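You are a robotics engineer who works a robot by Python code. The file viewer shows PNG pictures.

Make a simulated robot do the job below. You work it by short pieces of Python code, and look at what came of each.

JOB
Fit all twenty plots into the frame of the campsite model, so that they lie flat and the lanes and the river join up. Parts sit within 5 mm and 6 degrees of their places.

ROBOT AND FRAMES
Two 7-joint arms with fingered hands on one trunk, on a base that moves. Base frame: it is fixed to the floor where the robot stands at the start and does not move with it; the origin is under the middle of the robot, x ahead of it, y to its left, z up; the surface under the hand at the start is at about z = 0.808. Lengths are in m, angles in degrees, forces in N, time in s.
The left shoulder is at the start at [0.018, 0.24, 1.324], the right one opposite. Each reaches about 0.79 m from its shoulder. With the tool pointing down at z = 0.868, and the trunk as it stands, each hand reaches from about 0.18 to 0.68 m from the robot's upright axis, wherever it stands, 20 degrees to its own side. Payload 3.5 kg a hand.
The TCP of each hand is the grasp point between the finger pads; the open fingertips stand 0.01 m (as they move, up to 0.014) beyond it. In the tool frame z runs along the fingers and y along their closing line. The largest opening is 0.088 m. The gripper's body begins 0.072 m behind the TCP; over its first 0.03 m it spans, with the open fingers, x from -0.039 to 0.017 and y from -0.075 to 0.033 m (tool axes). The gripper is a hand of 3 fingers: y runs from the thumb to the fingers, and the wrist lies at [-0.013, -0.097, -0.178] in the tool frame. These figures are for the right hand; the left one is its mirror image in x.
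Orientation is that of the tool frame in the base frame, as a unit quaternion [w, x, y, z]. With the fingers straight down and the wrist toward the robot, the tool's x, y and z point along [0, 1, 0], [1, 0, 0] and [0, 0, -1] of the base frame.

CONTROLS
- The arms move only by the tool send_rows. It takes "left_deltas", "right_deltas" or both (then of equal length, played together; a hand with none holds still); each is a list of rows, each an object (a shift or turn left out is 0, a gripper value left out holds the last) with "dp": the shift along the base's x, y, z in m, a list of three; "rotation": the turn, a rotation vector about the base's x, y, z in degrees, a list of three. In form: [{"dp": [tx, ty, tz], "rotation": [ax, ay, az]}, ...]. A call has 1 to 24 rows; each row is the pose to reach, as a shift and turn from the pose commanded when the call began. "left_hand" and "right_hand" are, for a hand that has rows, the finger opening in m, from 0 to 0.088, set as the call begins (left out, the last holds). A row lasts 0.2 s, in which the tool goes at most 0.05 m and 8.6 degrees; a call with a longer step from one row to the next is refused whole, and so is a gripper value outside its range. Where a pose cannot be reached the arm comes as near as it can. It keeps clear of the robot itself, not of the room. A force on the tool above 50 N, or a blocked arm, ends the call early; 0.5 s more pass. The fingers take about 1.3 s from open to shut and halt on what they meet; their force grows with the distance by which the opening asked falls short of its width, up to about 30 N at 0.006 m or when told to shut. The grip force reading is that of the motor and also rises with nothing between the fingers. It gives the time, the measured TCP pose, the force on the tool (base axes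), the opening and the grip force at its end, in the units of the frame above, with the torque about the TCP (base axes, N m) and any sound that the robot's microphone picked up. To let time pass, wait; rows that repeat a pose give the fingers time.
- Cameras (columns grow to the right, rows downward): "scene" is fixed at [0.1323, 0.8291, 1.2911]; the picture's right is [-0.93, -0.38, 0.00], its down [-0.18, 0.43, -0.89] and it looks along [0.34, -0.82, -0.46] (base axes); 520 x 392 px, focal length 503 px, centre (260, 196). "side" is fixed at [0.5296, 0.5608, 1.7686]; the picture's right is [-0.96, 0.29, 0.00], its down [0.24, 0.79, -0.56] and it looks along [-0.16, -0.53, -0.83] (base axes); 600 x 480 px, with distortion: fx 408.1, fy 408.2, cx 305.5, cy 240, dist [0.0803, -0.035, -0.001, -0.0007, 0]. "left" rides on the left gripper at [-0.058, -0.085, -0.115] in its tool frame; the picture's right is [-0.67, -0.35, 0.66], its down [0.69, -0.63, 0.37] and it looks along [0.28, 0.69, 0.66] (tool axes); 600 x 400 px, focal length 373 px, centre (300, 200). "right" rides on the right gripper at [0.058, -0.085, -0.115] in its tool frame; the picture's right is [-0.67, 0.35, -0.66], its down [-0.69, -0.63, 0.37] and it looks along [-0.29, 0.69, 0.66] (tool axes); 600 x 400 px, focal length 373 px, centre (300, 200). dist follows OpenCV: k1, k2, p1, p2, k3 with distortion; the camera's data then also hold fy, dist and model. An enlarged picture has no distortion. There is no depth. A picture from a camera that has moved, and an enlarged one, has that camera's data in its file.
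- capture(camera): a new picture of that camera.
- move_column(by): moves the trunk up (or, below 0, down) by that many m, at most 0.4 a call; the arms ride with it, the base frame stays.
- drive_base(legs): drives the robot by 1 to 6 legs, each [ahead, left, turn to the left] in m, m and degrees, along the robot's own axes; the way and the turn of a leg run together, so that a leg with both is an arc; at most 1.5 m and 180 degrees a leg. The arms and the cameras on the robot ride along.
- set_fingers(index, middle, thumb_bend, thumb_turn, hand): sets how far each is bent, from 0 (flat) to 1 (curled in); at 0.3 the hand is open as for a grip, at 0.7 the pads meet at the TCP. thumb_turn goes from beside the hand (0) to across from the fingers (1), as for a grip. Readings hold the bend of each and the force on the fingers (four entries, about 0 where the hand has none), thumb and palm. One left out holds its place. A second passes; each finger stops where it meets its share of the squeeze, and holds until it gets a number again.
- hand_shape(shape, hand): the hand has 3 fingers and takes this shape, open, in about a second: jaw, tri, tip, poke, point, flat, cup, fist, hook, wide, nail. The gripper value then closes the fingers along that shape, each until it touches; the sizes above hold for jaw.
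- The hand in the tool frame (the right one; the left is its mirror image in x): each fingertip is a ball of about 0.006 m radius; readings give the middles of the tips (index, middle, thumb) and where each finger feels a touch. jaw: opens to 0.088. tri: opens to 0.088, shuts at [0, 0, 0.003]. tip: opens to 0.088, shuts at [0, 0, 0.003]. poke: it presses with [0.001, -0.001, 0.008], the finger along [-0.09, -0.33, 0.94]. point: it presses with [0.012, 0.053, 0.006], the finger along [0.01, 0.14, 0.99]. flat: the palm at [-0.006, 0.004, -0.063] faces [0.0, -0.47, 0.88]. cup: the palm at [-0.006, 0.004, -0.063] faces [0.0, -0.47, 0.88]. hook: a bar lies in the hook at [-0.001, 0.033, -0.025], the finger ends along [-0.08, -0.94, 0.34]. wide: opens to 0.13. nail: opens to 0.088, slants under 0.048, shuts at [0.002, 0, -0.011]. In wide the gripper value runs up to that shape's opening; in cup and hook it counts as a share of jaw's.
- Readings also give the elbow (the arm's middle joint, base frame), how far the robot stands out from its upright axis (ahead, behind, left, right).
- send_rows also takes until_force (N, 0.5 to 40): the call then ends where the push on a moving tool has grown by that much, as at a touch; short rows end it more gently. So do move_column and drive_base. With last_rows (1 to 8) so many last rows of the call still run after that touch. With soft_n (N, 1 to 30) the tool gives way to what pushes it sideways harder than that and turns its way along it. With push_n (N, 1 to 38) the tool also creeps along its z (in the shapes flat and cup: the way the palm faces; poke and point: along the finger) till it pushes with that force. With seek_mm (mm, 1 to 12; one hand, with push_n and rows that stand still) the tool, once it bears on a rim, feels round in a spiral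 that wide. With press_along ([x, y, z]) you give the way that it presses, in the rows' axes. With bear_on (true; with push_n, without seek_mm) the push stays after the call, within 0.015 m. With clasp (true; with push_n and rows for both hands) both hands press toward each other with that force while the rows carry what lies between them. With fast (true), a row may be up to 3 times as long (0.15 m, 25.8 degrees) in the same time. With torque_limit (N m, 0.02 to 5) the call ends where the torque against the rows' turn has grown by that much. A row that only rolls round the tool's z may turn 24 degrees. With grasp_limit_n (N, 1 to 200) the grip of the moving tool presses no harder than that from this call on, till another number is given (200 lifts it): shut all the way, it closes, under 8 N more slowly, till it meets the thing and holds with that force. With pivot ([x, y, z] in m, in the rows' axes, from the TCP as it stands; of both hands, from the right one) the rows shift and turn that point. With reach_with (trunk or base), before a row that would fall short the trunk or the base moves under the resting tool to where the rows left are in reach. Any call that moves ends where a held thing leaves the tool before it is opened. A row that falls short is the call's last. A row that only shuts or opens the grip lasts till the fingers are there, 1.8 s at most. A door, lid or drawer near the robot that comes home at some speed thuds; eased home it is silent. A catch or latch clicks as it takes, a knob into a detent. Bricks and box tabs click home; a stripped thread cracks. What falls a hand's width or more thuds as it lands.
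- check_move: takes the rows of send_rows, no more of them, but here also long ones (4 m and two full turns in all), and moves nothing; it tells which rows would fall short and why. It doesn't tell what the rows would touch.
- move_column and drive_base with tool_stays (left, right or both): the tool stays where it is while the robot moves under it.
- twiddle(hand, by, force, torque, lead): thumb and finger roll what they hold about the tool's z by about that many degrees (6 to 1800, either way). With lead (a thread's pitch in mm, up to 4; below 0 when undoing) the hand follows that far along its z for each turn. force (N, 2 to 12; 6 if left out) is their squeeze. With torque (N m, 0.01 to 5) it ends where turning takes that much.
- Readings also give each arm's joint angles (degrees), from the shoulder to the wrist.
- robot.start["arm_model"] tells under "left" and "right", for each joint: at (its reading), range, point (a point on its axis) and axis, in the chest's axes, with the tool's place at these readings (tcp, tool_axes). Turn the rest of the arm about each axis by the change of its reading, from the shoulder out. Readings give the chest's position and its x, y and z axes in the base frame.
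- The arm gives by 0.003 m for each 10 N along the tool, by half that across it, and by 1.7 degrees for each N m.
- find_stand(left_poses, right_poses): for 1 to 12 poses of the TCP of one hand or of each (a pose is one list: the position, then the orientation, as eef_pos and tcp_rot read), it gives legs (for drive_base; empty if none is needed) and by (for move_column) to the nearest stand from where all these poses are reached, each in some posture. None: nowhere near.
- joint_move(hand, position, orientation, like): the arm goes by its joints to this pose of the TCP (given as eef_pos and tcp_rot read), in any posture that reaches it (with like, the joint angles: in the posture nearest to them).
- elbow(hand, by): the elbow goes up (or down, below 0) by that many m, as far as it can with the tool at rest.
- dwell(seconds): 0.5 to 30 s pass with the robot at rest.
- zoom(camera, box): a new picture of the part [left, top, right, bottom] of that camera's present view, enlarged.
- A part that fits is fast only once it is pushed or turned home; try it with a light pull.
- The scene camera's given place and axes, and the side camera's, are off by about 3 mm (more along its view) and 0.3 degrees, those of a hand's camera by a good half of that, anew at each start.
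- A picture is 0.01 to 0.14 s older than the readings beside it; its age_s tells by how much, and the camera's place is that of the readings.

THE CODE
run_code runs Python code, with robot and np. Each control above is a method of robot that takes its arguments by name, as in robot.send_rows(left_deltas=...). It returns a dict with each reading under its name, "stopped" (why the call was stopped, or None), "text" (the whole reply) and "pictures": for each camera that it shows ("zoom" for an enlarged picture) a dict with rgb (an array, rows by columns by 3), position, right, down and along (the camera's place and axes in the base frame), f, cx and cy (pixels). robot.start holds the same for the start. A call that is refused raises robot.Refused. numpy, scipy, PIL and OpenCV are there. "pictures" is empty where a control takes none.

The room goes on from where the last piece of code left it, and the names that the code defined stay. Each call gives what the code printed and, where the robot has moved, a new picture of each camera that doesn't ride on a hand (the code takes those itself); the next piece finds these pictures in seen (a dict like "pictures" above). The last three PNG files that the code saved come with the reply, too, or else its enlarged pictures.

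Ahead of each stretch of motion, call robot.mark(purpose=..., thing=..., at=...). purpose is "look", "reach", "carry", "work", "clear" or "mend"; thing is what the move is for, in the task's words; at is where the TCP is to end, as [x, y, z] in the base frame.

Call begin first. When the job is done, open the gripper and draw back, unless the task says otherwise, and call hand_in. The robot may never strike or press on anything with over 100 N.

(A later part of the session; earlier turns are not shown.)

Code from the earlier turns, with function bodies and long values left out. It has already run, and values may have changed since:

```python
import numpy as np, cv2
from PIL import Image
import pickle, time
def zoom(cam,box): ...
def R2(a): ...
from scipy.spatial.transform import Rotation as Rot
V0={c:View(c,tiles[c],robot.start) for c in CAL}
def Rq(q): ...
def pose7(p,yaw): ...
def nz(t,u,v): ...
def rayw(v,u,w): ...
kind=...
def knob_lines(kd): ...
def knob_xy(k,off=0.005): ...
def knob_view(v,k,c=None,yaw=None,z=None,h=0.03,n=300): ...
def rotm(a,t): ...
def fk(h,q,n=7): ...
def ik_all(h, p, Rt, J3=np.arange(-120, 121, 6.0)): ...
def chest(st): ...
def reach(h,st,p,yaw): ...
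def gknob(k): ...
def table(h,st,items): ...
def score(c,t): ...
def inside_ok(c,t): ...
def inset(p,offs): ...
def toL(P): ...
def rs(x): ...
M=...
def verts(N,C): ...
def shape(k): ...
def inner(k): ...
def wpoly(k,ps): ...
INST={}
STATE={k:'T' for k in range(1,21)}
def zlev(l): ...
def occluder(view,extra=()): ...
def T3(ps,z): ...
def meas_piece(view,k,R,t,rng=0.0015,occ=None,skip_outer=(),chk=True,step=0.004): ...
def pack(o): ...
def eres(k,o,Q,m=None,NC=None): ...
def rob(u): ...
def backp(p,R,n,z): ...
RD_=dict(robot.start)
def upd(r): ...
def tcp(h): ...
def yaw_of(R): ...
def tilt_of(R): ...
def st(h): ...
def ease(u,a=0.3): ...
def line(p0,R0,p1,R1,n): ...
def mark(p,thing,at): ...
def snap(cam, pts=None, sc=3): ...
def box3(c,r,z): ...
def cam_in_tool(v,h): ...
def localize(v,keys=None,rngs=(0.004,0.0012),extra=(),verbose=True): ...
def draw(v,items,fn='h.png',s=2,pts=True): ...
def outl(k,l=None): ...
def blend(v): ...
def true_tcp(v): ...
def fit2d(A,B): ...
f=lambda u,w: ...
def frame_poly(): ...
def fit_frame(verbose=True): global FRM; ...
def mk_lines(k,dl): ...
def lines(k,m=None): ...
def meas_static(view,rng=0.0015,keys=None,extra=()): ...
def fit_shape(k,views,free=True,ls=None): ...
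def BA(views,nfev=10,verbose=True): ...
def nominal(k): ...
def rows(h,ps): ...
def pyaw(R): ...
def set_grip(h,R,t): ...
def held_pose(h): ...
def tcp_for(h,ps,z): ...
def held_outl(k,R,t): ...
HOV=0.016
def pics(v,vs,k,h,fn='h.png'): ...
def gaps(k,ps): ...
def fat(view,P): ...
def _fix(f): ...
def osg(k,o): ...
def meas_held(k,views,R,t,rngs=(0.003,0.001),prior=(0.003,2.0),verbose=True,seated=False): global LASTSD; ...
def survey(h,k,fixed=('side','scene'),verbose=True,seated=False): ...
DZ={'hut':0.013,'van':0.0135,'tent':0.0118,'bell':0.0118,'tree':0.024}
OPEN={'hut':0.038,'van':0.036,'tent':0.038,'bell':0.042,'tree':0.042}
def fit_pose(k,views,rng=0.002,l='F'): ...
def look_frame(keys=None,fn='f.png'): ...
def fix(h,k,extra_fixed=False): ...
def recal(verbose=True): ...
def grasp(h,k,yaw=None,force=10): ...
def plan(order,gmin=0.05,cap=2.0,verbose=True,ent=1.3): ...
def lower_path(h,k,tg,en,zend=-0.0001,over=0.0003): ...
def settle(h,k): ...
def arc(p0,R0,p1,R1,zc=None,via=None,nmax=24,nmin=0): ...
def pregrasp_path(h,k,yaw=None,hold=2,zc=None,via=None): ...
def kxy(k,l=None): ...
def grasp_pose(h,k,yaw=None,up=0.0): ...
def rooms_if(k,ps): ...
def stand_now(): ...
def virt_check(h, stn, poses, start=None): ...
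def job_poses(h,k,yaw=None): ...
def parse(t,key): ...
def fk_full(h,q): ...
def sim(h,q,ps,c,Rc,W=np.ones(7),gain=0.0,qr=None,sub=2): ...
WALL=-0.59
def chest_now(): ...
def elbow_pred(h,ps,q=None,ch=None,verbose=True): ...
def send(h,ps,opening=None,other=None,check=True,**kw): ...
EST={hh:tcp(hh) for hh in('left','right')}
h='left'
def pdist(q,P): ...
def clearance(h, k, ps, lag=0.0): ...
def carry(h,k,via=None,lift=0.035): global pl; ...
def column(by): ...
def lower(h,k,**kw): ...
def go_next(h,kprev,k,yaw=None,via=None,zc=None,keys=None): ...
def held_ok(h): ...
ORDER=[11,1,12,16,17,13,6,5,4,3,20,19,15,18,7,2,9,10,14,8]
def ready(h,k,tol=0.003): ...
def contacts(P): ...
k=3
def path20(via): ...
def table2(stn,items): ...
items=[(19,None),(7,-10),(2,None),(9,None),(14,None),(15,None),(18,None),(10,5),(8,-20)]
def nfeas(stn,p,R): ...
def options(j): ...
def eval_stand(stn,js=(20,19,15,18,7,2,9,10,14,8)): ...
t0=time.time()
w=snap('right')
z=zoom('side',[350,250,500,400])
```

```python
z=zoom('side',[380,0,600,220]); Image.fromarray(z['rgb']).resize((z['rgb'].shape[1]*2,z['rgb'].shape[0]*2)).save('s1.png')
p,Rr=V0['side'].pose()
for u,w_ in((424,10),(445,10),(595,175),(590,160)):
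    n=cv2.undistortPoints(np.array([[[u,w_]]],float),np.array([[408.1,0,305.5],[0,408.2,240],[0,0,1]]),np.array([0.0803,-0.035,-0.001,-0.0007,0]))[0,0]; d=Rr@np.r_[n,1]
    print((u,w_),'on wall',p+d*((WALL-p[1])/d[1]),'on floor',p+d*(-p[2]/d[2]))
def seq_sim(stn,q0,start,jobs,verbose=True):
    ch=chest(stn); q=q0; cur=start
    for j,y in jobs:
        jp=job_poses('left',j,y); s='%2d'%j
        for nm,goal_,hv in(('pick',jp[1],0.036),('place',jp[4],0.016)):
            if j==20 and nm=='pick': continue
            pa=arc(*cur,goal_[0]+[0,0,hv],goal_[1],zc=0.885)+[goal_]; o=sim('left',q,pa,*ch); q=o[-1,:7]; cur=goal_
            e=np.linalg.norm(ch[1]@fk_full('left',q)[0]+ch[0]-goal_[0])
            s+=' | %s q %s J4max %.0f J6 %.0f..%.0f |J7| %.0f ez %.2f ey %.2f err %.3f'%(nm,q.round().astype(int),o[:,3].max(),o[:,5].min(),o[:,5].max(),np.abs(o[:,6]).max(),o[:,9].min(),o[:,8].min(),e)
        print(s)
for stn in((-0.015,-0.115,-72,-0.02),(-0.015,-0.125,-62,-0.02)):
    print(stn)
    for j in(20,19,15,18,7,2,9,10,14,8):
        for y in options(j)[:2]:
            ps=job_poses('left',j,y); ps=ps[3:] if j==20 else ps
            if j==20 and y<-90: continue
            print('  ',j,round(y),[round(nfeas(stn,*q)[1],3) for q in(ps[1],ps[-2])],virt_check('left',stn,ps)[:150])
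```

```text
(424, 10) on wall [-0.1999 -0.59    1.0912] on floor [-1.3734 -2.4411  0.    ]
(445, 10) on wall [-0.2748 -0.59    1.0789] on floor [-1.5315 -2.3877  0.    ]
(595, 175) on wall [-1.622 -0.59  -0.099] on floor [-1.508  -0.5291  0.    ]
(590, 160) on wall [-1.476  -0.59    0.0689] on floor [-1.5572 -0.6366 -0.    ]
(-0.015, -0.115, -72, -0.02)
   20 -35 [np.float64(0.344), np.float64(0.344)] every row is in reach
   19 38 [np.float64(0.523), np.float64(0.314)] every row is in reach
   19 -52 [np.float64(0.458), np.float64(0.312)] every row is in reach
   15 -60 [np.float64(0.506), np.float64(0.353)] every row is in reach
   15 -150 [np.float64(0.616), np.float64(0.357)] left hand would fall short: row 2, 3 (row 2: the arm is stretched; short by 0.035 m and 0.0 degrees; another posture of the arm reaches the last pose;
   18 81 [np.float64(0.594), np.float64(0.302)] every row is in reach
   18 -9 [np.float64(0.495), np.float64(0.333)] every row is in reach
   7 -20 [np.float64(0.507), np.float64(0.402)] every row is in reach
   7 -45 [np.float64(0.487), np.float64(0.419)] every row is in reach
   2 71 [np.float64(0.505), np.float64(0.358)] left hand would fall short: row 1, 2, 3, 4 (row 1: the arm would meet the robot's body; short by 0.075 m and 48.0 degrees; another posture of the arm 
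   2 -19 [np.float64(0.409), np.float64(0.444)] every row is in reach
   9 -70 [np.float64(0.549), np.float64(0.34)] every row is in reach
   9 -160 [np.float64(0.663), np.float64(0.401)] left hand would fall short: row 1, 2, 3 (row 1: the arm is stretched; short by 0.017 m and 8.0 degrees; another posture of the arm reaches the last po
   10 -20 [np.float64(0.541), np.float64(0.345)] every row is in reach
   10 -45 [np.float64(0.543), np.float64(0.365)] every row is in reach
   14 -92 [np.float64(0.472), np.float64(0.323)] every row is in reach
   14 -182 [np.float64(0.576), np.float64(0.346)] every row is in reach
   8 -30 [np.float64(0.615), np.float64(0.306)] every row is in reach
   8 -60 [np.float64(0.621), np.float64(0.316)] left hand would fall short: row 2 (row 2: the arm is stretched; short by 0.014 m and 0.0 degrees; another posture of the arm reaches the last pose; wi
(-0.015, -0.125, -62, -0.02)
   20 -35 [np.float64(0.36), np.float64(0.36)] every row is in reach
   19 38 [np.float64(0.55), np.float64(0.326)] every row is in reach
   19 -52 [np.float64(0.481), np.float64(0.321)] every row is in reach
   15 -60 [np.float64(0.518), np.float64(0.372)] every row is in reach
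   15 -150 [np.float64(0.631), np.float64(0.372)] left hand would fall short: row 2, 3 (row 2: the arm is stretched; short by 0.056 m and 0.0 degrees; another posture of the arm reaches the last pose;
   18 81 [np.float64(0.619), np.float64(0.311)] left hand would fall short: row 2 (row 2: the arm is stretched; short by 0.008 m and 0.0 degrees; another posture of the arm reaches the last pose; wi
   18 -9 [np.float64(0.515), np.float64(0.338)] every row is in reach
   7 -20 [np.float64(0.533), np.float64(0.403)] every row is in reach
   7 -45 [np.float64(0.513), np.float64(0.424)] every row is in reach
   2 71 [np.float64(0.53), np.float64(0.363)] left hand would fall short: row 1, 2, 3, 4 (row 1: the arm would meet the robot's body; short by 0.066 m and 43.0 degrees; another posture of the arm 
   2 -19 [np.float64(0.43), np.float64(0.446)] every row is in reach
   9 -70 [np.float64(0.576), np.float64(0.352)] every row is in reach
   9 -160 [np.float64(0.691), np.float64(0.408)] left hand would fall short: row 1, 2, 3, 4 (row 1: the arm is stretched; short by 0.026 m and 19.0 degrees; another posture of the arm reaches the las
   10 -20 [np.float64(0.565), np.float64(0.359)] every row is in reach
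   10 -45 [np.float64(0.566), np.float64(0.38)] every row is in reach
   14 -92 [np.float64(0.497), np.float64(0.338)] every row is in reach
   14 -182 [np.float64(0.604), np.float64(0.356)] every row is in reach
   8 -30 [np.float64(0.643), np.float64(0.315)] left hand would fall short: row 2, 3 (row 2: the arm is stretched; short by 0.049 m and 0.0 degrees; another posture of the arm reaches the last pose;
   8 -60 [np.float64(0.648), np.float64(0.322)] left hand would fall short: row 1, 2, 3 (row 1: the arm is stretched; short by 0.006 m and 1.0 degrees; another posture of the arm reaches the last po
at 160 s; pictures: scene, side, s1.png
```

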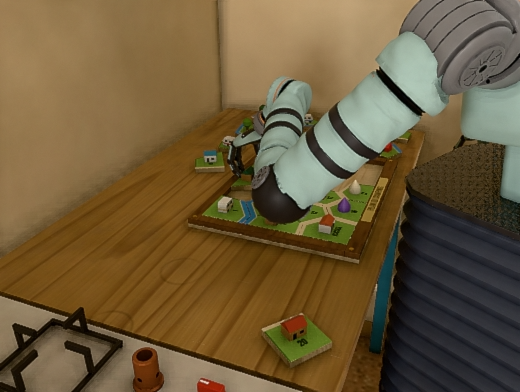

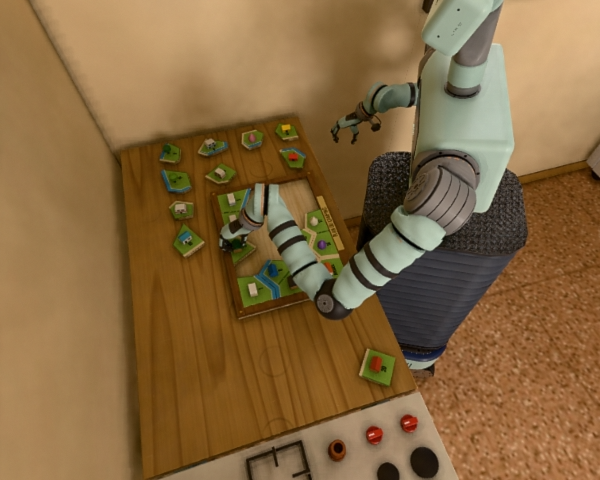

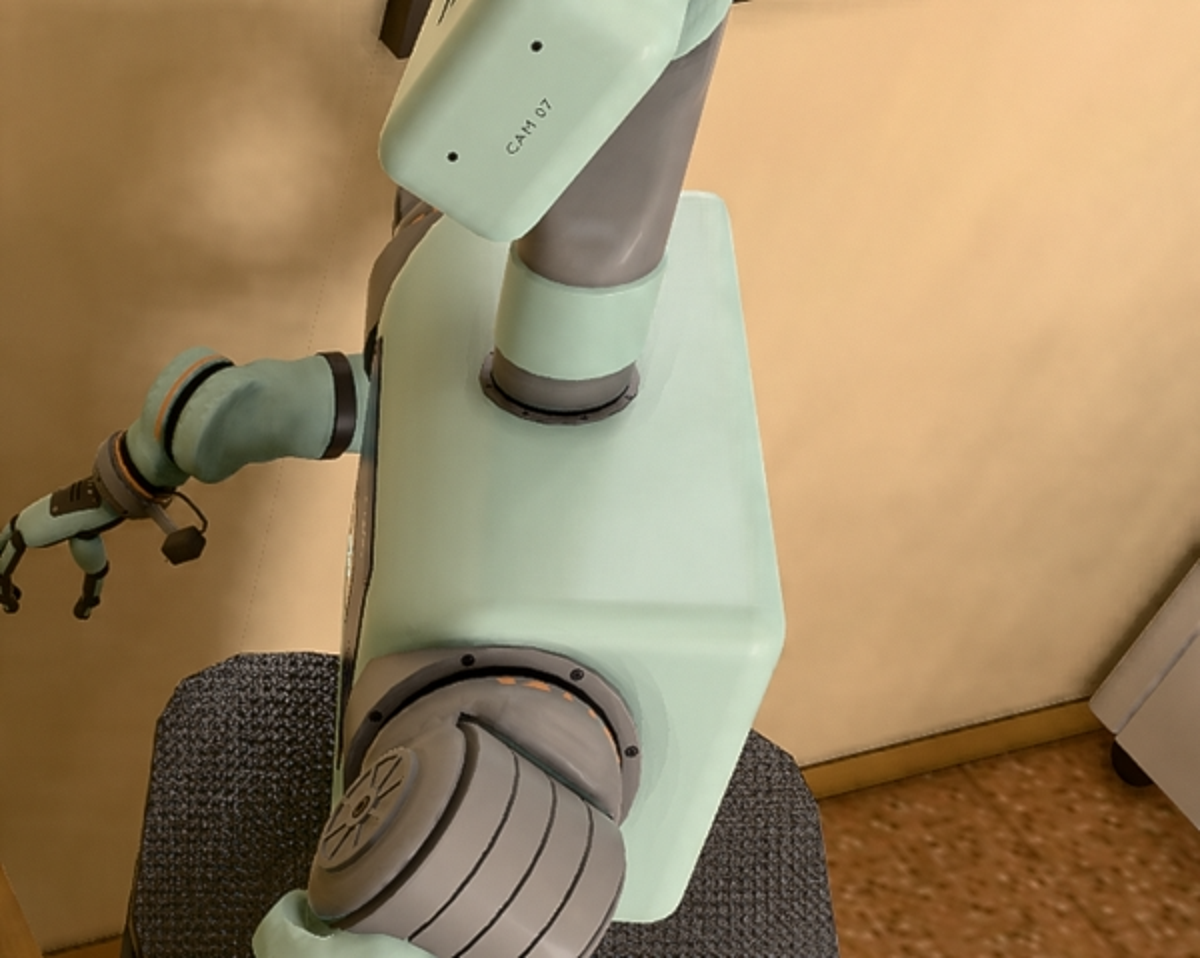

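```python
import inspect
print({k_:v_ for k_,v_ in STATE.items()})
print('h,k',h,k, 'OPEN',OPEN,'DZ',DZ)
a=robot.capture(camera='side')['pictures']['side']['rgb']; b=robot.capture(camera='scene')['pictures']['scene']['rgb']
Image.fromarray(np.hstack([a,np.vstack([b,np.zeros((88,520,3),np.uint8)])])).save('now.png')
```

```text
{1: 'F', 2: 'T', 3: 'H', 4: 'F', 5: 'F', 6: 'F', 7: 'T', 8: 'T', 9: 'T', 10: 'T', 11: 'F', 12: 'F', 13: 'F', 14: 'T', 15: 'T', 16: 'F', 17: 'F', 18: 'T', 19: 'T', 20: 'T', 0: 'F'}
h,k left 3 OPEN {'hut': 0.038, 'van': 0.036, 'tent': 0.038, 'bell': 0.042, 'tree': 0.042} DZ {'hut': 0.013, 'van': 0.0135, 'tent': 0.0118, 'bell': 0.0118, 'tree': 0.024}
at 160 s; pictures: now.png
```

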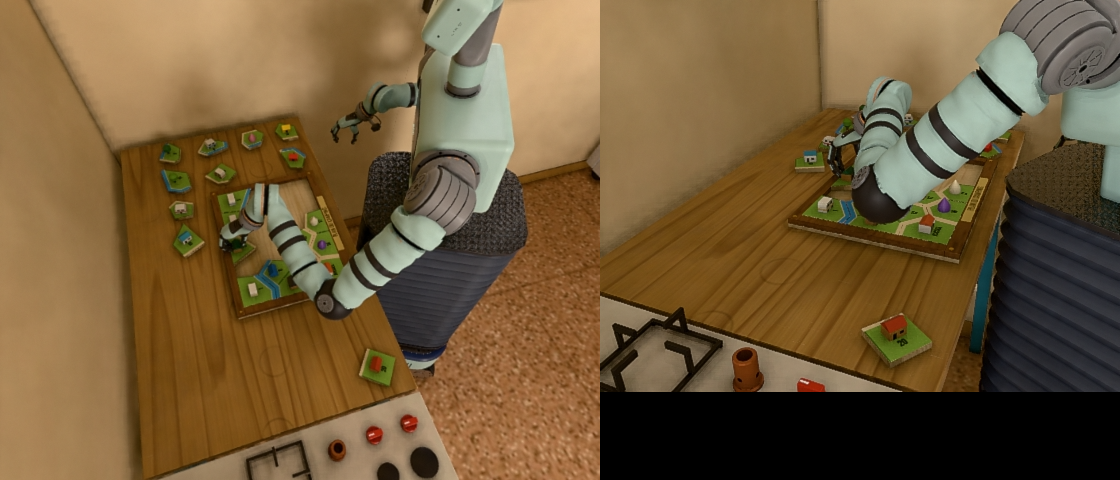

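```python
h='left'
v=go_next('left',3,20,via=[0.46,0.15]); k=20
print(RD_['left_joint angles'], EST['left'][0], grasp_pose('left',20)[0])
```

```text
elbow pred left end [-0.06  0.4   1.11] q [-66  27  38 135  96 -57 -24] min y 0.196 min z over table 0.956
t 167.0 left [0.2897 0.3269 0.8604] yaw -35.59 tilt [ 0.21 -0.15] F [0.5, 0.7, 0.1] gap 0.0347 grip 0.1 elbow [-0.068, 0.3793, 1.0722] q [-61.0, 21.5, 41.8, 136.0, 97.2, -66.2, -22.6] stop None
frame check  3:[ 0.23 -0.49  0.13] n132 r0.07
{'fr10': [-0.2, -0.06], 4: [0.27, 0.51]}
fix true-est [ 0.91 -0.32 -0.01] [-0.26 -0.15 -0.09] d [ 0.31  0.1  -0.27] {1: (20, 0.11), 20: (50, 0.07)}
[-61.0, 21.5, 41.8, 136.0, 97.2, -66.2, -22.6] [0.29   0.3257 0.8604] [0.2891 0.3261 0.8244]
at 167 s; pictures: scene, side, h.png
```

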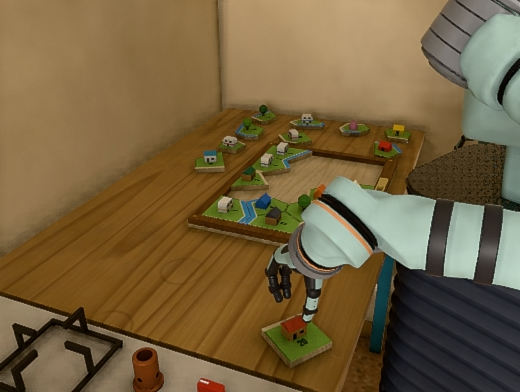

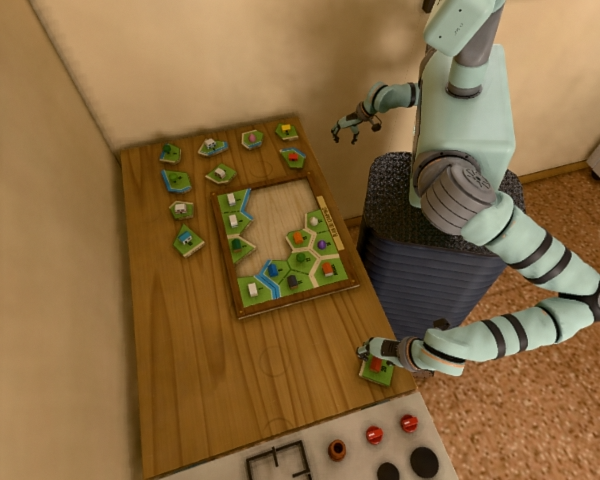

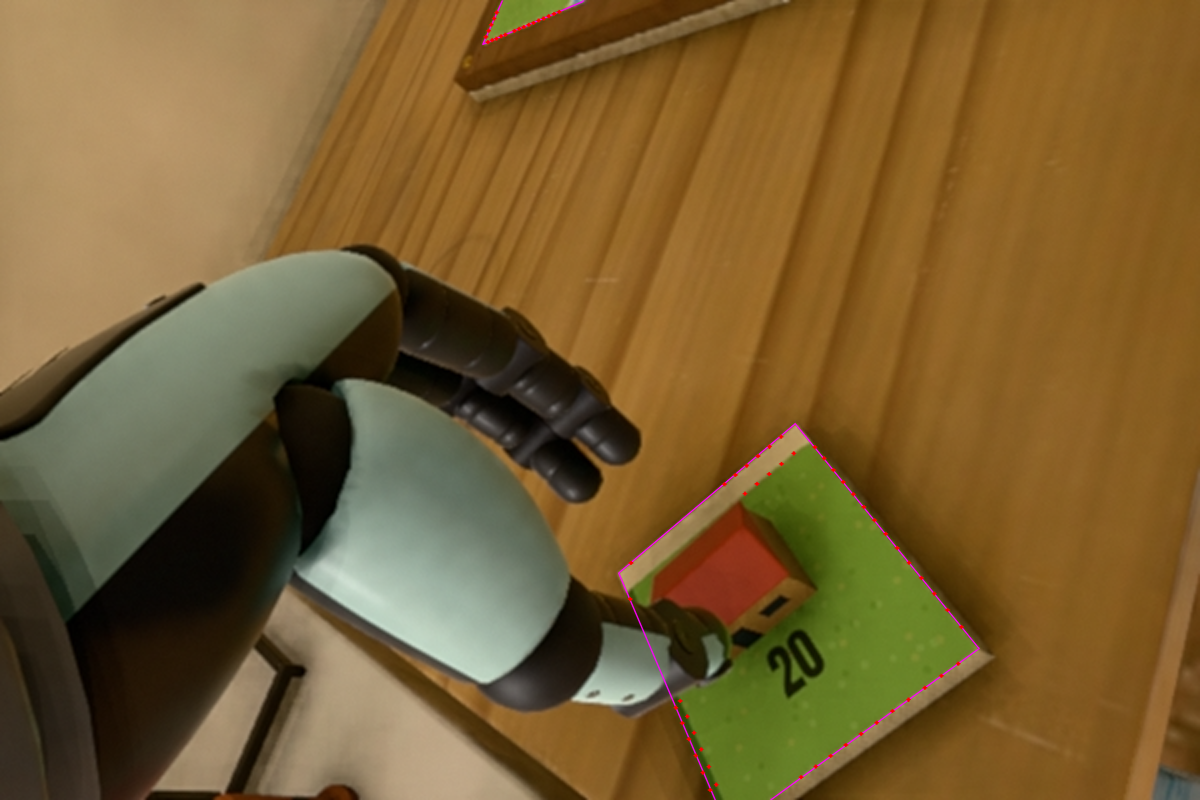

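```python
v,vs=grasp(h,20); print(held_ok(h)); pics(v,vs,20,h)
print(nominal(20))
```

```text
t 168.1 left [0.2901 0.3264 0.8232] yaw -35.49 tilt [0.15 0.21] F [0.4, 0.4, 0.0] gap 0.0347 grip 0.0 elbow [-0.0659, 0.3583, 1.0353] q [-55.4, 16.0, 39.1, 131.4, 93.4, -69.4, -26.9] stop None
t 169.6 left [0.2899 0.3265 0.8234] yaw -35.49 tilt [0.15 0.21] F [0.1, -0.3, 0.8] gap 0.0162 grip 9.9 elbow [-0.0661, 0.3572, 1.0383] q [-55.4, 16.0, 39.1, 131.4, 93.3, -69.4, -26.9] stop None
   fingers [7.0, 2.9, 0.0, 0.0, 9.8, 0.0] tips [[-5.2, 11.7, 3.9], [8.6, 14.3, 2.7], [-0.6, -16.9, 2.2]] touch [[-0.0043, 0.0091, 0.0044], [0.009, 0.0091, 0.0032], [-0.0003, -0.0126, 0.0017]]
nothing seen
held 20 [288.61 328.57 811.43] yaw -37.91 tilt [-0.01 -0.07] moved [-2.65  1.22  1.19] sd [0.05 0.08 0.1  0.11 0.12 0.1 ] [('left', 61, '0123', 0.02), ('side', 61, '023', 0.06), ('scene', 83, '0123', 0.05)] 
   true-est [ 0.43  0.31 -0.56] [ 0.11 -0.07  0.02] d [-0.02  0.5  -1.23] seen []
True
[ 0.3123 -0.2474  0.035 ]
at 170 s; pictures: scene, side, h.png
```

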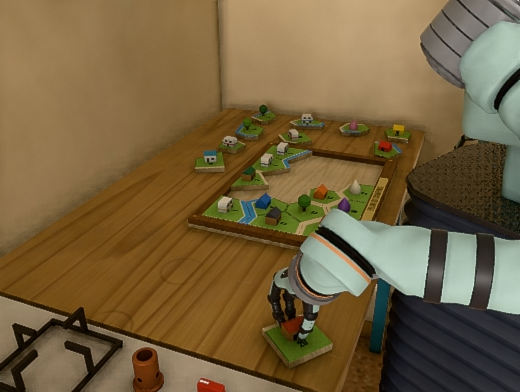

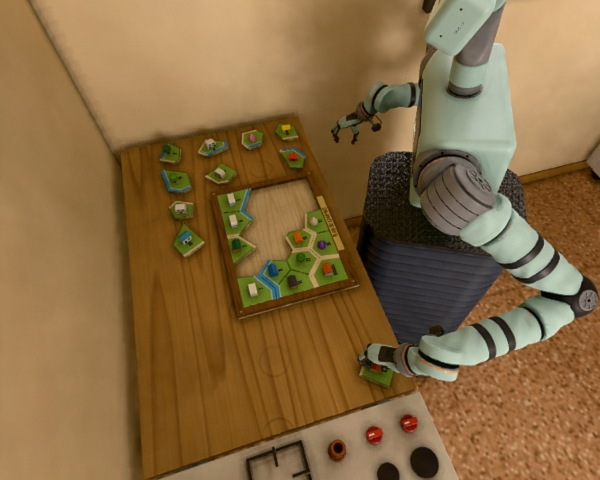

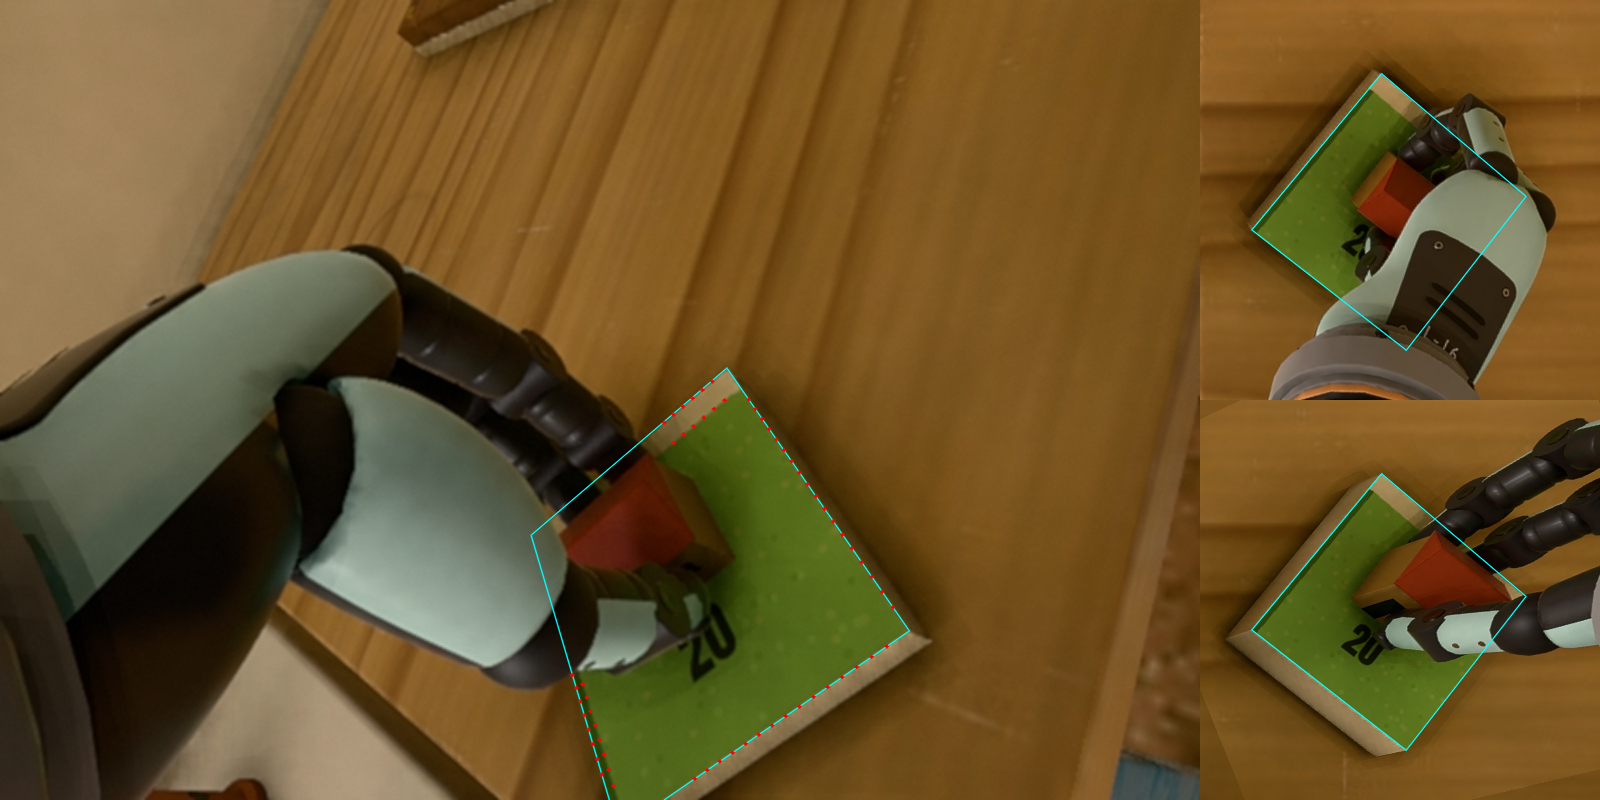

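```python
pl=plan(ORDER); mark('carry','plot 20',tcp_for(h,pl[20][0],M['ZA'])[0])
column(0.12)
print(RD_.keys())
print(RD_['robot x, y, heading'],[ (a,RD_[a]) for a in RD_ if 'stand' in a or 'out' in a])
print(held_ok(h))
```

```text
20 target [-0.05 -1.04 -0.  ] entry [1.25 1.25 0.  ] room 2.00 {'fr0-1': [0.06, 0.05], 'fr-10': [0.05, 0.06]}
room {20: 2.0, 19: 2.0, 15: 2.0, 18: 2.0, 7: 2.0, 2: 1.33, 9: 2.0, 10: 1.56, 14: 2.0, 8: 1.6}
column None [-0.0248, -0.005, 1.3029]
t 171.5 left [0.2892 0.3261 0.9441] yaw -35.49 tilt [0.15 0.21] F [0.1, -0.6, -0.7] gap 0.0164 grip 10.0 elbow [-0.0456, 0.4413, 1.2243] q [-66.3, 37.5, 27.4, 130.6, 83.7, -45.4, -19.2] stop None
t 171.5 right [ 0.0852 -0.4339  0.9005] yaw -27.84 tilt [0.1  0.06] F [-0.1, -1.1, 0.1] gap 0.0409 grip 0.1 elbow [-0.2843, -0.3455, 1.0886] q [-27.7, 39.2, -4.7, 130.3, 37.9, -68.0, 42.6] stop None
dict_keys(['stopped', 'text', 'clock', 'left_eef_pos', 'left_tcp_rot', 'left_force', 'left_moment', 'left_finger_gap', 'left_grasp_force', 'left_shape', 'left_bend', 'left_finger forces', 'left_fingertips', 'left_joint angles', 'left_elbow', 'right_eef_pos', 'right_tcp_rot', 'right_force', 'right_moment', 'right_finger_gap', 'right_grasp_force', 'right_shape', 'right_bend', 'right_finger forces', 'right_fingertips', 'right_joint angles', 'right_elbow', 'trunk travel left (down, up)', 'robot x, y, heading', 'stands out', 'chest position', 'chest axes', 'pictures', 'arm_model', "left joints allow a turn about the tool's z of", 'left_mean force', 'left_touch', 'right_mean force', "right joints allow a turn about the tool's z of", 'right_touch', 'stops so far', 'stopped in leg 1'])
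[0.0003, -0.0156, -27.6] [('stands out', [0.324, 0.315, 0.518, 0.496]), ("left joints allow a turn about the tool's z of", [230.0, -40.0]), ("right joints allow a turn about the tool's z of", [110.0, -40.0])]
True
at 172 s; pictures: scene, side
```

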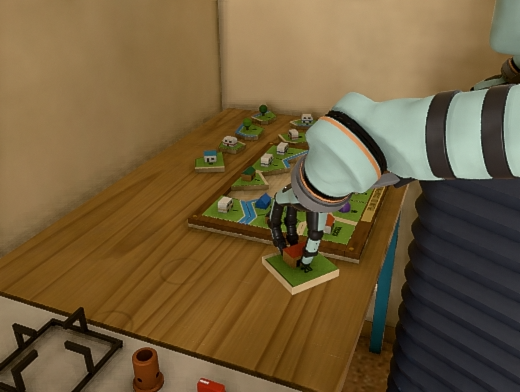

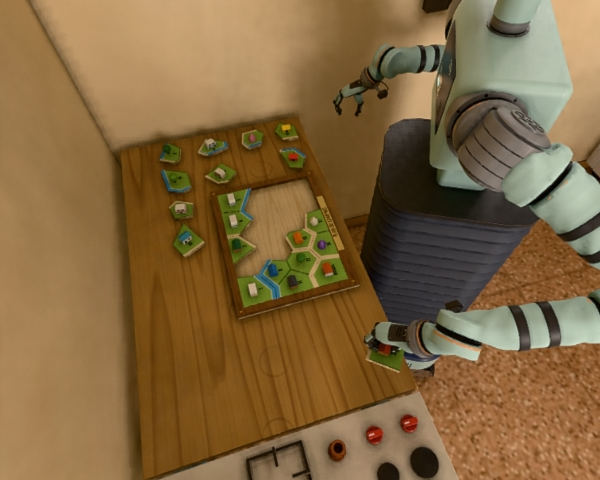

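```python
def legs_for(world):
    s=RD_['robot x, y, heading']; th=s[2]; out=[]
    for dx,dy,dt in world:
        m=np.radians(th+dt/2); out.append([round(dx*np.cos(m)+dy*np.sin(m),4),round(-dx*np.sin(m)+dy*np.cos(m),4),dt]); th+=dt
    return out
L=legs_for([(-0.028,-0.03,-12),(0.013,-0.068,-32.4)]); print(L)
r=upd(robot.drive_base(legs=L)); print(r['stopped']); print(r['text'][:1500])
EST={hh:tcp(hh) for hh in('left','right')}; st('left'); st('right'); print(stand_now(),held_ok(h))
```

```text
[[np.float64(-0.0067), np.float64(-0.0405), -12], [np.float64(0.0635), np.float64(-0.0275), -32.4]]
None
clock: 174.5
left_eef_pos: [0.4331, -0.073, 0.9439]
left_tcp_rot: [-0.001, 0.996, 0.087, 0.002]
left_force: [0.6, 0.2, -0.7]
left_moment: [-0.01, 0.0, 0.0]
left_finger_gap: 0.0164
left_grasp_force: 10.0
left_shape: jaw
left_bend: [0.64, 0.63, 0.61, 1.0]
left_finger forces: [7.1, 2.9, 0.0, 0.0, 9.9, 0.0]
left_fingertips: [[-0.0051, 0.012, 0.0027], [0.0093, 0.0138, 0.003], [-0.0006, -0.0169, 0.0022]]
left_touch: [[-0.0054, 0.0095, 0.0033], [0.01, 0.0087, 0.0035], [0.0002, -0.0128, 0.0026]]
left_joint angles: [-66.4, 37.5, 27.5, 130.6, 83.9, -45.4, -19.4]
left_elbow: [0.2741, 0.2429, 1.2246]
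right_eef_pos: [-0.2462, -0.4738, 0.901]
right_tcp_rot: [0.001, 0.988, 0.154, 0.001]
right_force: [0.2, -0.1, -0.1]
right_moment: [0.0, -0.02, 0.04]
right_finger_gap: 0.0409
right_grasp_force: 0.0
right_shape: jaw
right_bend: [0.52, 0.51, 0.51, 1.0]
right_finger forces: [0.1, 0.1, 0.1, 0.0, 0.1, 0.0]
right_fingertips: [[0.0049, 0.026, 0.0034], [-0.0096, 0.0272, 0.0034], [0.0003, -0.0289, 0.0031]]
right_joint angles: [-27.9, 39.3, -4.6, 130.5, 37.9, -68.1, 42.6]
right_elbow: [-0.4514, -0.1486, 1.0902]
trunk travel left (down, up): [-0.376, 0.078]
robot x, y, heading: [-0.0169, -0.1148, -71.7]
stands out: [0.323, 0.316, 0.519, 0.496]
chest position: [-0.025, -0.0903, 1.3025]
chest axes: [[0.3139, -0.9493, -0.0158], [0.9494, 0.314, -0.0003], [0.0053, -0.0149, 0.9999]]
stops so far: 1
t 174.5 left [ 0.4331 -0.073   0.9439] yaw -80.02 tilt [0.22 0.13] F [0.6, 0.2, -0.7] gap 0.0164 grip 10.0 elbow [0.2741, 0.2429, 1.2246] q [-66.4, 37.5, 27.5, 130.6, 83.9, -45.4, -19.4] stop None
t 174.5 right [-0.2462 -0.4738  0.901 ] yaw -72.28 tilt [ 0.13 -0.1 ] F [0.2, -0.1, -0.1] gap 0.0409 grip 0.0 elbow [-0.4514, -0.1486, 1.0902] q [-27.9, 39.3, -4.6, 130.5, 37.9, -68.1, 42.6] stop None
(-0.0169, -0.1148, -71.7, -0.02069999999999994) True
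at 174 s; pictures: scene, side
```

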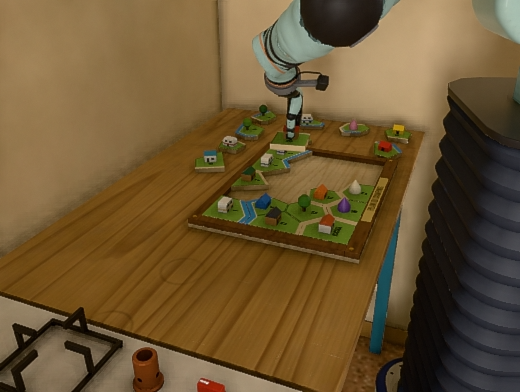

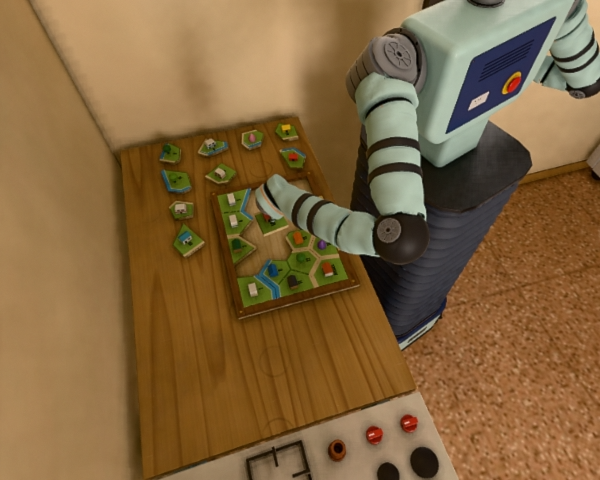

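```python
v,vs=survey(h,20); pics(v,vs,20,h)
p1,R1=tcp_for(h,pl[20][1],M['ZA']+HOV); ps=arc(*EST[h],p1,R1,zc=p1[2]+0.035); print(len(ps),clearance(h,20,ps))
print(robot.check_move(left_deltas=rows(h,ps))['text']); y,z,o=elbow_pred(h,ps); print(o[::3].round(2))
```

```text
held 20 [434.61 -70.94 931.72] yaw -81.06 tilt [0.37 0.81] moved [ 0.53 -0.08 -0.02] sd [0.04 0.08 0.06 0.07 0.1  0.1 ] [('left', 58, '0123', 0.03), ('side', 70, '0123', 0.04), ('scene', 88, '0123', 0.04)] static 339 0.14
   true-est [ 0.07 -0.07  0.37] [-0.11  0.09  0.  ] d [ 0.07 -0.11 -0.23] seen [5, 7, 8, 9, 12, 13, 15, 17, 19]
16 (np.float64(0.07624373994625282), 12)
left hand would fall short: row 6, 7, 8, 9, 10, 11, 12, 13, 14, 15 (row 6: joint 4 at its end (1 is at the shoulder); short by 0.013 m and 5.0 degrees; another posture of the arm reaches the last pose; with reach_with the robot looks for a place from which the rows are in reach)
left fingertips at the last pose, as now bent (base frame): [[0.327, -0.255, 0.845], [0.328, -0.24, 0.845], [0.298, -0.25, 0.845]]
   elbow pred left end [0.08 0.01 1.04] q [-28 -21  -5 121 -24 -89  88] min y 0.002 min z over table 1.082
[[-65.78  37.07  27.1  130.7   82.35 -45.72 -17.5    0.27   0.24   1.22]
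 [-59.7   26.57  24.05 138.52  61.19 -55.97   8.65   0.23   0.23   1.17]
 [-46.97   4.36  14.06 144.    32.96 -80.51  37.02   0.15   0.15   1.08]
 [-36.14 -17.74   0.32 144.    -0.42 -92.7   53.38   0.08   0.05   1.05]
 [-29.02 -23.    -7.51 136.63 -20.74 -99.25  76.25   0.06   0.     1.05]
 [-28.27 -20.76  -5.32 120.55 -24.38 -89.4   88.41   0.08   0.01   1.04]]
at 174 s; pictures: scene, side, h.png
```

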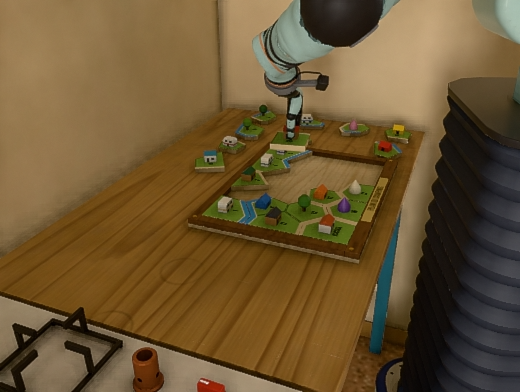

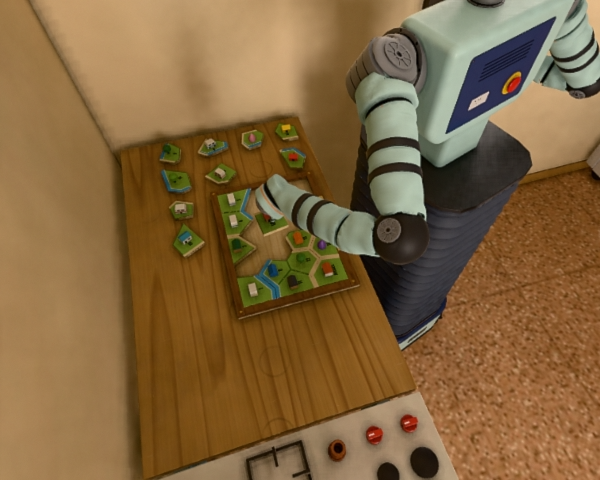

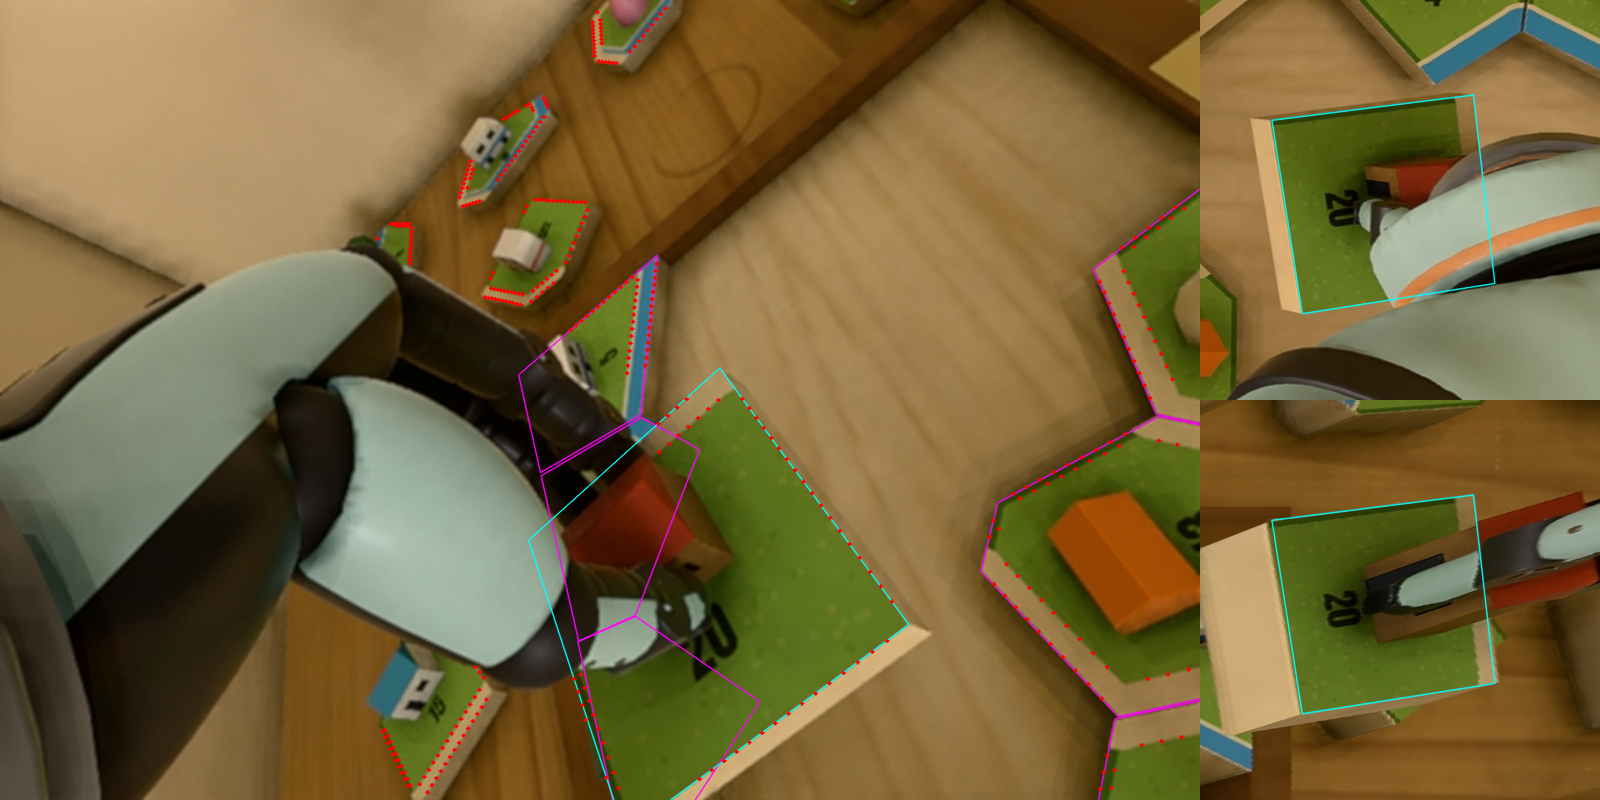

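```python
from scipy.special import comb
def bez(C,R0,R1,r0=0.0,r1=0.85,nmax=24,a=0.3):
    C=np.array(C,float); n=len(C)-1; t=np.linspace(0,1,800)
    P=sum((comb(n,i)*t**i*(1-t)**(n-i))[:,None]*C[i] for i in range(n+1))
    s=np.r_[0,np.cumsum(np.linalg.norm(np.diff(P,axis=0),axis=1))]; L=s[-1]
    rv=Rot.from_matrix(R1@R0.T).as_rotvec(); ang=np.degrees(np.linalg.norm(rv))
    for N in range(4,nmax+1):
        tt=np.arange(N+1)/N; w=ease(tt,a); Q=np.c_[[np.interp(w*L,s,P[:,j]) for j in range(3)]].T; u=ease((tt-r0)/(r1-r0),0.2)
        if np.linalg.norm(np.diff(Q,axis=0),axis=1).max()<0.047 and np.diff(u).max()*ang<8.35: break
    else: raise RuntimeError('too long')
    return [(q,Rot.from_rotvec(rv*x).as_matrix()@R0) for q,x in zip(Q[1:],u[1:])]
p0,R0=EST[h]
for C in ([p0,[0.46,-0.16,0.88],[0.40,-0.26,0.86],p1+[0,0,0.03],p1],[p0,[0.48,-0.14,0.87],[0.44,-0.27,0.855],p1+[0.005,0,0.025],p1]):
    ps=bez(C,R0,R1); print(len(ps),clearance(h,20,ps))
    print(robot.check_move(left_deltas=rows(h,ps))['text']); y,z,o=elbow_pred(h,ps); print(o[::3].round(2))
```

```text
15 (np.float64(0.04483978442428759), 4)
every row is in reach
left fingertips at the last pose, as now bent (base frame): [[0.327, -0.255, 0.845], [0.328, -0.24, 0.845], [0.298, -0.25, 0.845]]
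   elbow pred left end [0.07 0.   1.04] q [-29 -23  -4 121 -26 -87  86] min y -0.006 min z over table 1.045
[[-65.37  36.88  26.98 130.39  81.68 -45.75 -16.69   0.27   0.24   1.22]
 [-53.18  23.22  23.44 133.2   55.11 -58.58  15.05   0.23   0.21   1.14]
 [-35.61   0.76  16.9  132.9   24.41 -76.75  38.9    0.16   0.1    1.04]
 [-25.92 -22.05   9.74 127.91 -11.31 -80.66  58.32   0.08  -0.     1.04]
 [-27.97 -23.    -2.73 122.4  -25.96 -87.28  83.07   0.07   0.     1.04]]
15 (np.float64(0.02672127454498536), 4)
every row is in reach
left fingertips at the last pose, as now bent (base frame): [[0.327, -0.255, 0.845], [0.328, -0.24, 0.845], [0.298, -0.25, 0.845]]
   elbow pred left end [0.07 0.   1.04] q [-29 -23  -4 121 -26 -87  86] min y -0.013 min z over table 1.027
[[-65.34  36.92  26.99 130.21  81.84 -45.69 -16.91   0.27   0.24   1.22]
 [-52.64  24.17  23.85 130.95  56.2  -57.24  13.55   0.24   0.21   1.14]
 [-33.51   2.79  18.56 129.4   25.71 -75.57  38.46   0.18   0.1    1.04]
 [-23.59 -20.51  11.68 125.75 -10.15 -80.79  58.7    0.09  -0.01   1.03]
 [-27.35 -23.    -1.62 122.   -25.78 -86.68  82.34   0.07  -0.     1.04]]
at 174 s; pictures: scene, side
```

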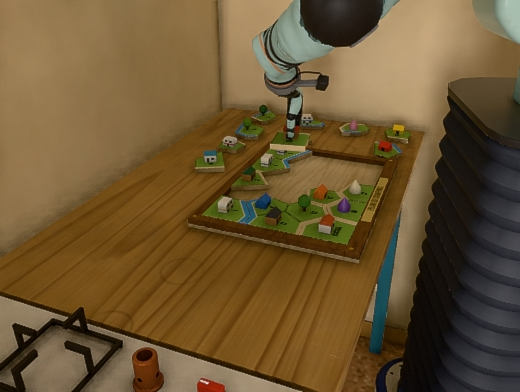

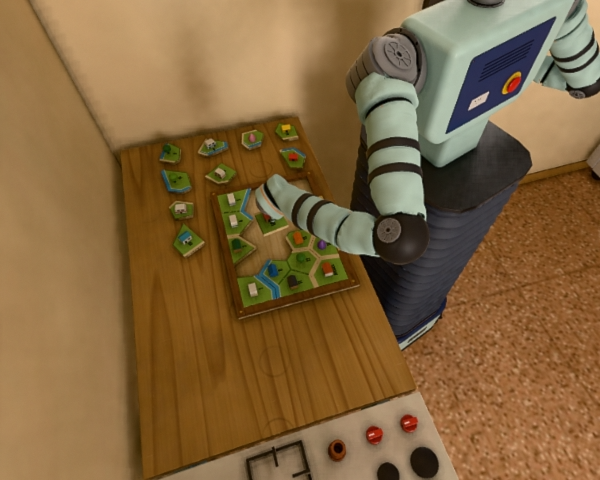

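```python
print([ (j['range']) for j in robot.start['arm_model']['left']['joints']] if 'joints' in robot.start['arm_model']['left'] else robot.start['arm_model']['left'])
ps=bez([p0,[0.46,-0.16,0.88],[0.40,-0.26,0.86],p1+[0,0,0.03],p1],R0,R1)
pe,Re=tcp_for(h,pl[20][0],M['ZA'])
def rr(a): return Rot.from_rotvec(np.radians(a)).as_matrix()
for ex in ([(pe,Re)],[(pe,rr([0,0,6])@Re)],[(pe,rr([4,0,0])@Re)],[(pe,rr([-4,0,0])@Re)],[(pe,rr([0,4,0])@Re)],[(pe,rr([0,-4,0])@Re)],[(pe+[-0.02,0,0],Re)],[(pe+[-0.04,0,0],Re)],[(pe,rr([0,0,15])@Re)],[(pe,Re),(pe+[0,0,0.05],Re),grasp_pose(h,19,-52,0.036)],[(pe,Re),(pe+[0,0,0.05],Re),grasp_pose(h,19,None,0.036)]):
    c=robot.check_move(left_deltas=rows(h,ps+ex)); print(c['text'].split('\n')[0])
print(c.keys())
```

```text
{'at': [14.87, -5.09, -8.32, 137.63, 53.66, -153.64, 69.65], 'range': [[-66.0, 170.0], [-23.0, 147.0], [-147.0, 147.0], [2.0, 144.0], [-164.0, 164.0], [-164.0, 164.0], [-172.0, 172.0]], 'point': [[0.0385, 0.1729, 0.0012], [0.0436, 0.2401, 0.0018], [0.0651, 0.2312, -0.0854], [0.1426, 0.2043, -0.2818], [0.2093, 0.1909, -0.2141], [0.2985, 0.1763, -0.042], [0.332, 0.1763, -0.0856]], 'axis': [[0.0003, -0.9553, -0.2956], [0.9662, -0.0758, 0.2462], [-0.2385, 0.0977, 0.9662], [-0.2361, -0.9709, 0.0399], [-0.4586, 0.0752, -0.8855], [-0.9481, -0.302, -0.0994], [-0.6103, -0.0012, 0.7922]], 'slides': [False, False, False, False, False, False, False], 'tcp': [0.3972, 0.1638, -0.2188], 'tool_axes': [[-0.0009, 1.0, 0.0008], [1.0, 0.0009, 0.0106], [0.0106, 0.0008, -0.9999]]}
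every row is in reach
every row is in reach
every row is in reach
every row is in reach
every row is in reach
every row is in reach
every row is in reach
every row is in reach
every row is in reach
every row is in reach
every row is in reach
dict_keys(['stopped', 'text', 'every row is in reach', 'left fingertips at the last pose, as now bent (base frame)', 'pictures'])
at 174 s; pictures: scene, side
```

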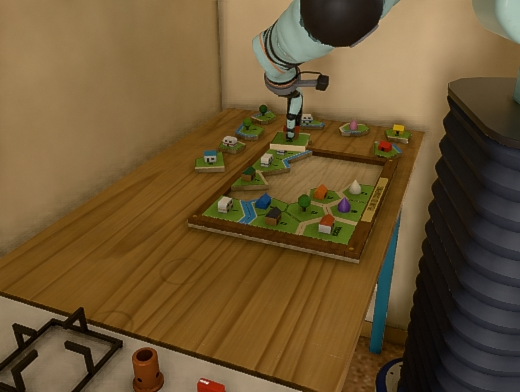

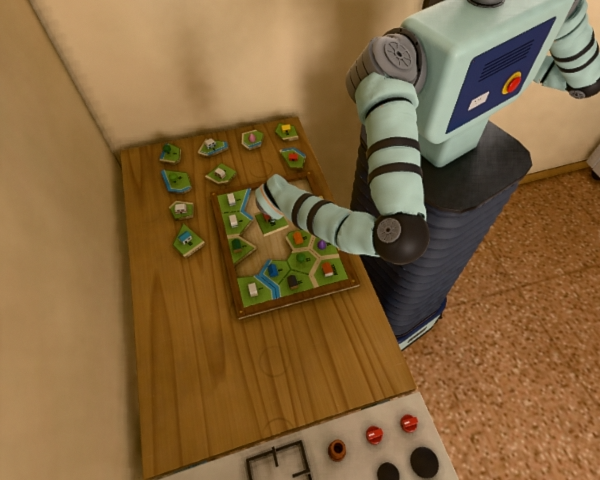

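```python
def hover_report(h,k):
    v,vs=survey(h,k); R,t=held_pose(h); print('to entry',((pl[k][1][:2]-t[:2])*1e3).round(2),round(pl[k][1][2]-pyaw(R),2),'height %.2f'%((t[2]-M['ZA'])*1e3)); return v,vs
r=send(h,ps); v,vs=hover_report(h,20); print(ready(h,20),RD_['chest position']); pics(v,vs,20,h)
```

```text
elbow pred left end [0.07 0.   1.04] q [-29 -23  -4 121 -26 -87  86] min y -0.006 min z over table 1.045
t 177.7 left [ 0.3151 -0.2505  0.8467] yaw 1.06 tilt [-0.82  0.8 ] F [-1.1, 0.3, 0.2] gap 0.0153 grip 9.8 elbow [0.1657, 0.0398, 1.0187] q [-24.4, -1.2, -16.2, 121.3, -6.1, -110.4, 112.0] stop None
held 20 [ 313.27 -249.99  835.34] yaw 1.53 tilt [2.58 0.45] moved [ 0.04 -0.67  0.25] sd [0.05 0.11 0.13 0.24 0.13 0.12] [('left', 56, '0123', 0.07), ('side', 67, '023', 0.06), ('scene', 67, '023', 0.07)] static 201 0.09
   true-est [-0.23 -2.16  0.01] [ 0.12  0.04 -0.02] d [-0.37 -0.63 -0.29] seen [2, 4, 5, 13, 15, 18, 19]
to entry [0.24 2.81] -1.49 height 16.04
True [-0.0252, -0.0919, 1.302]
at 178 s; pictures: scene, side, h.png
```

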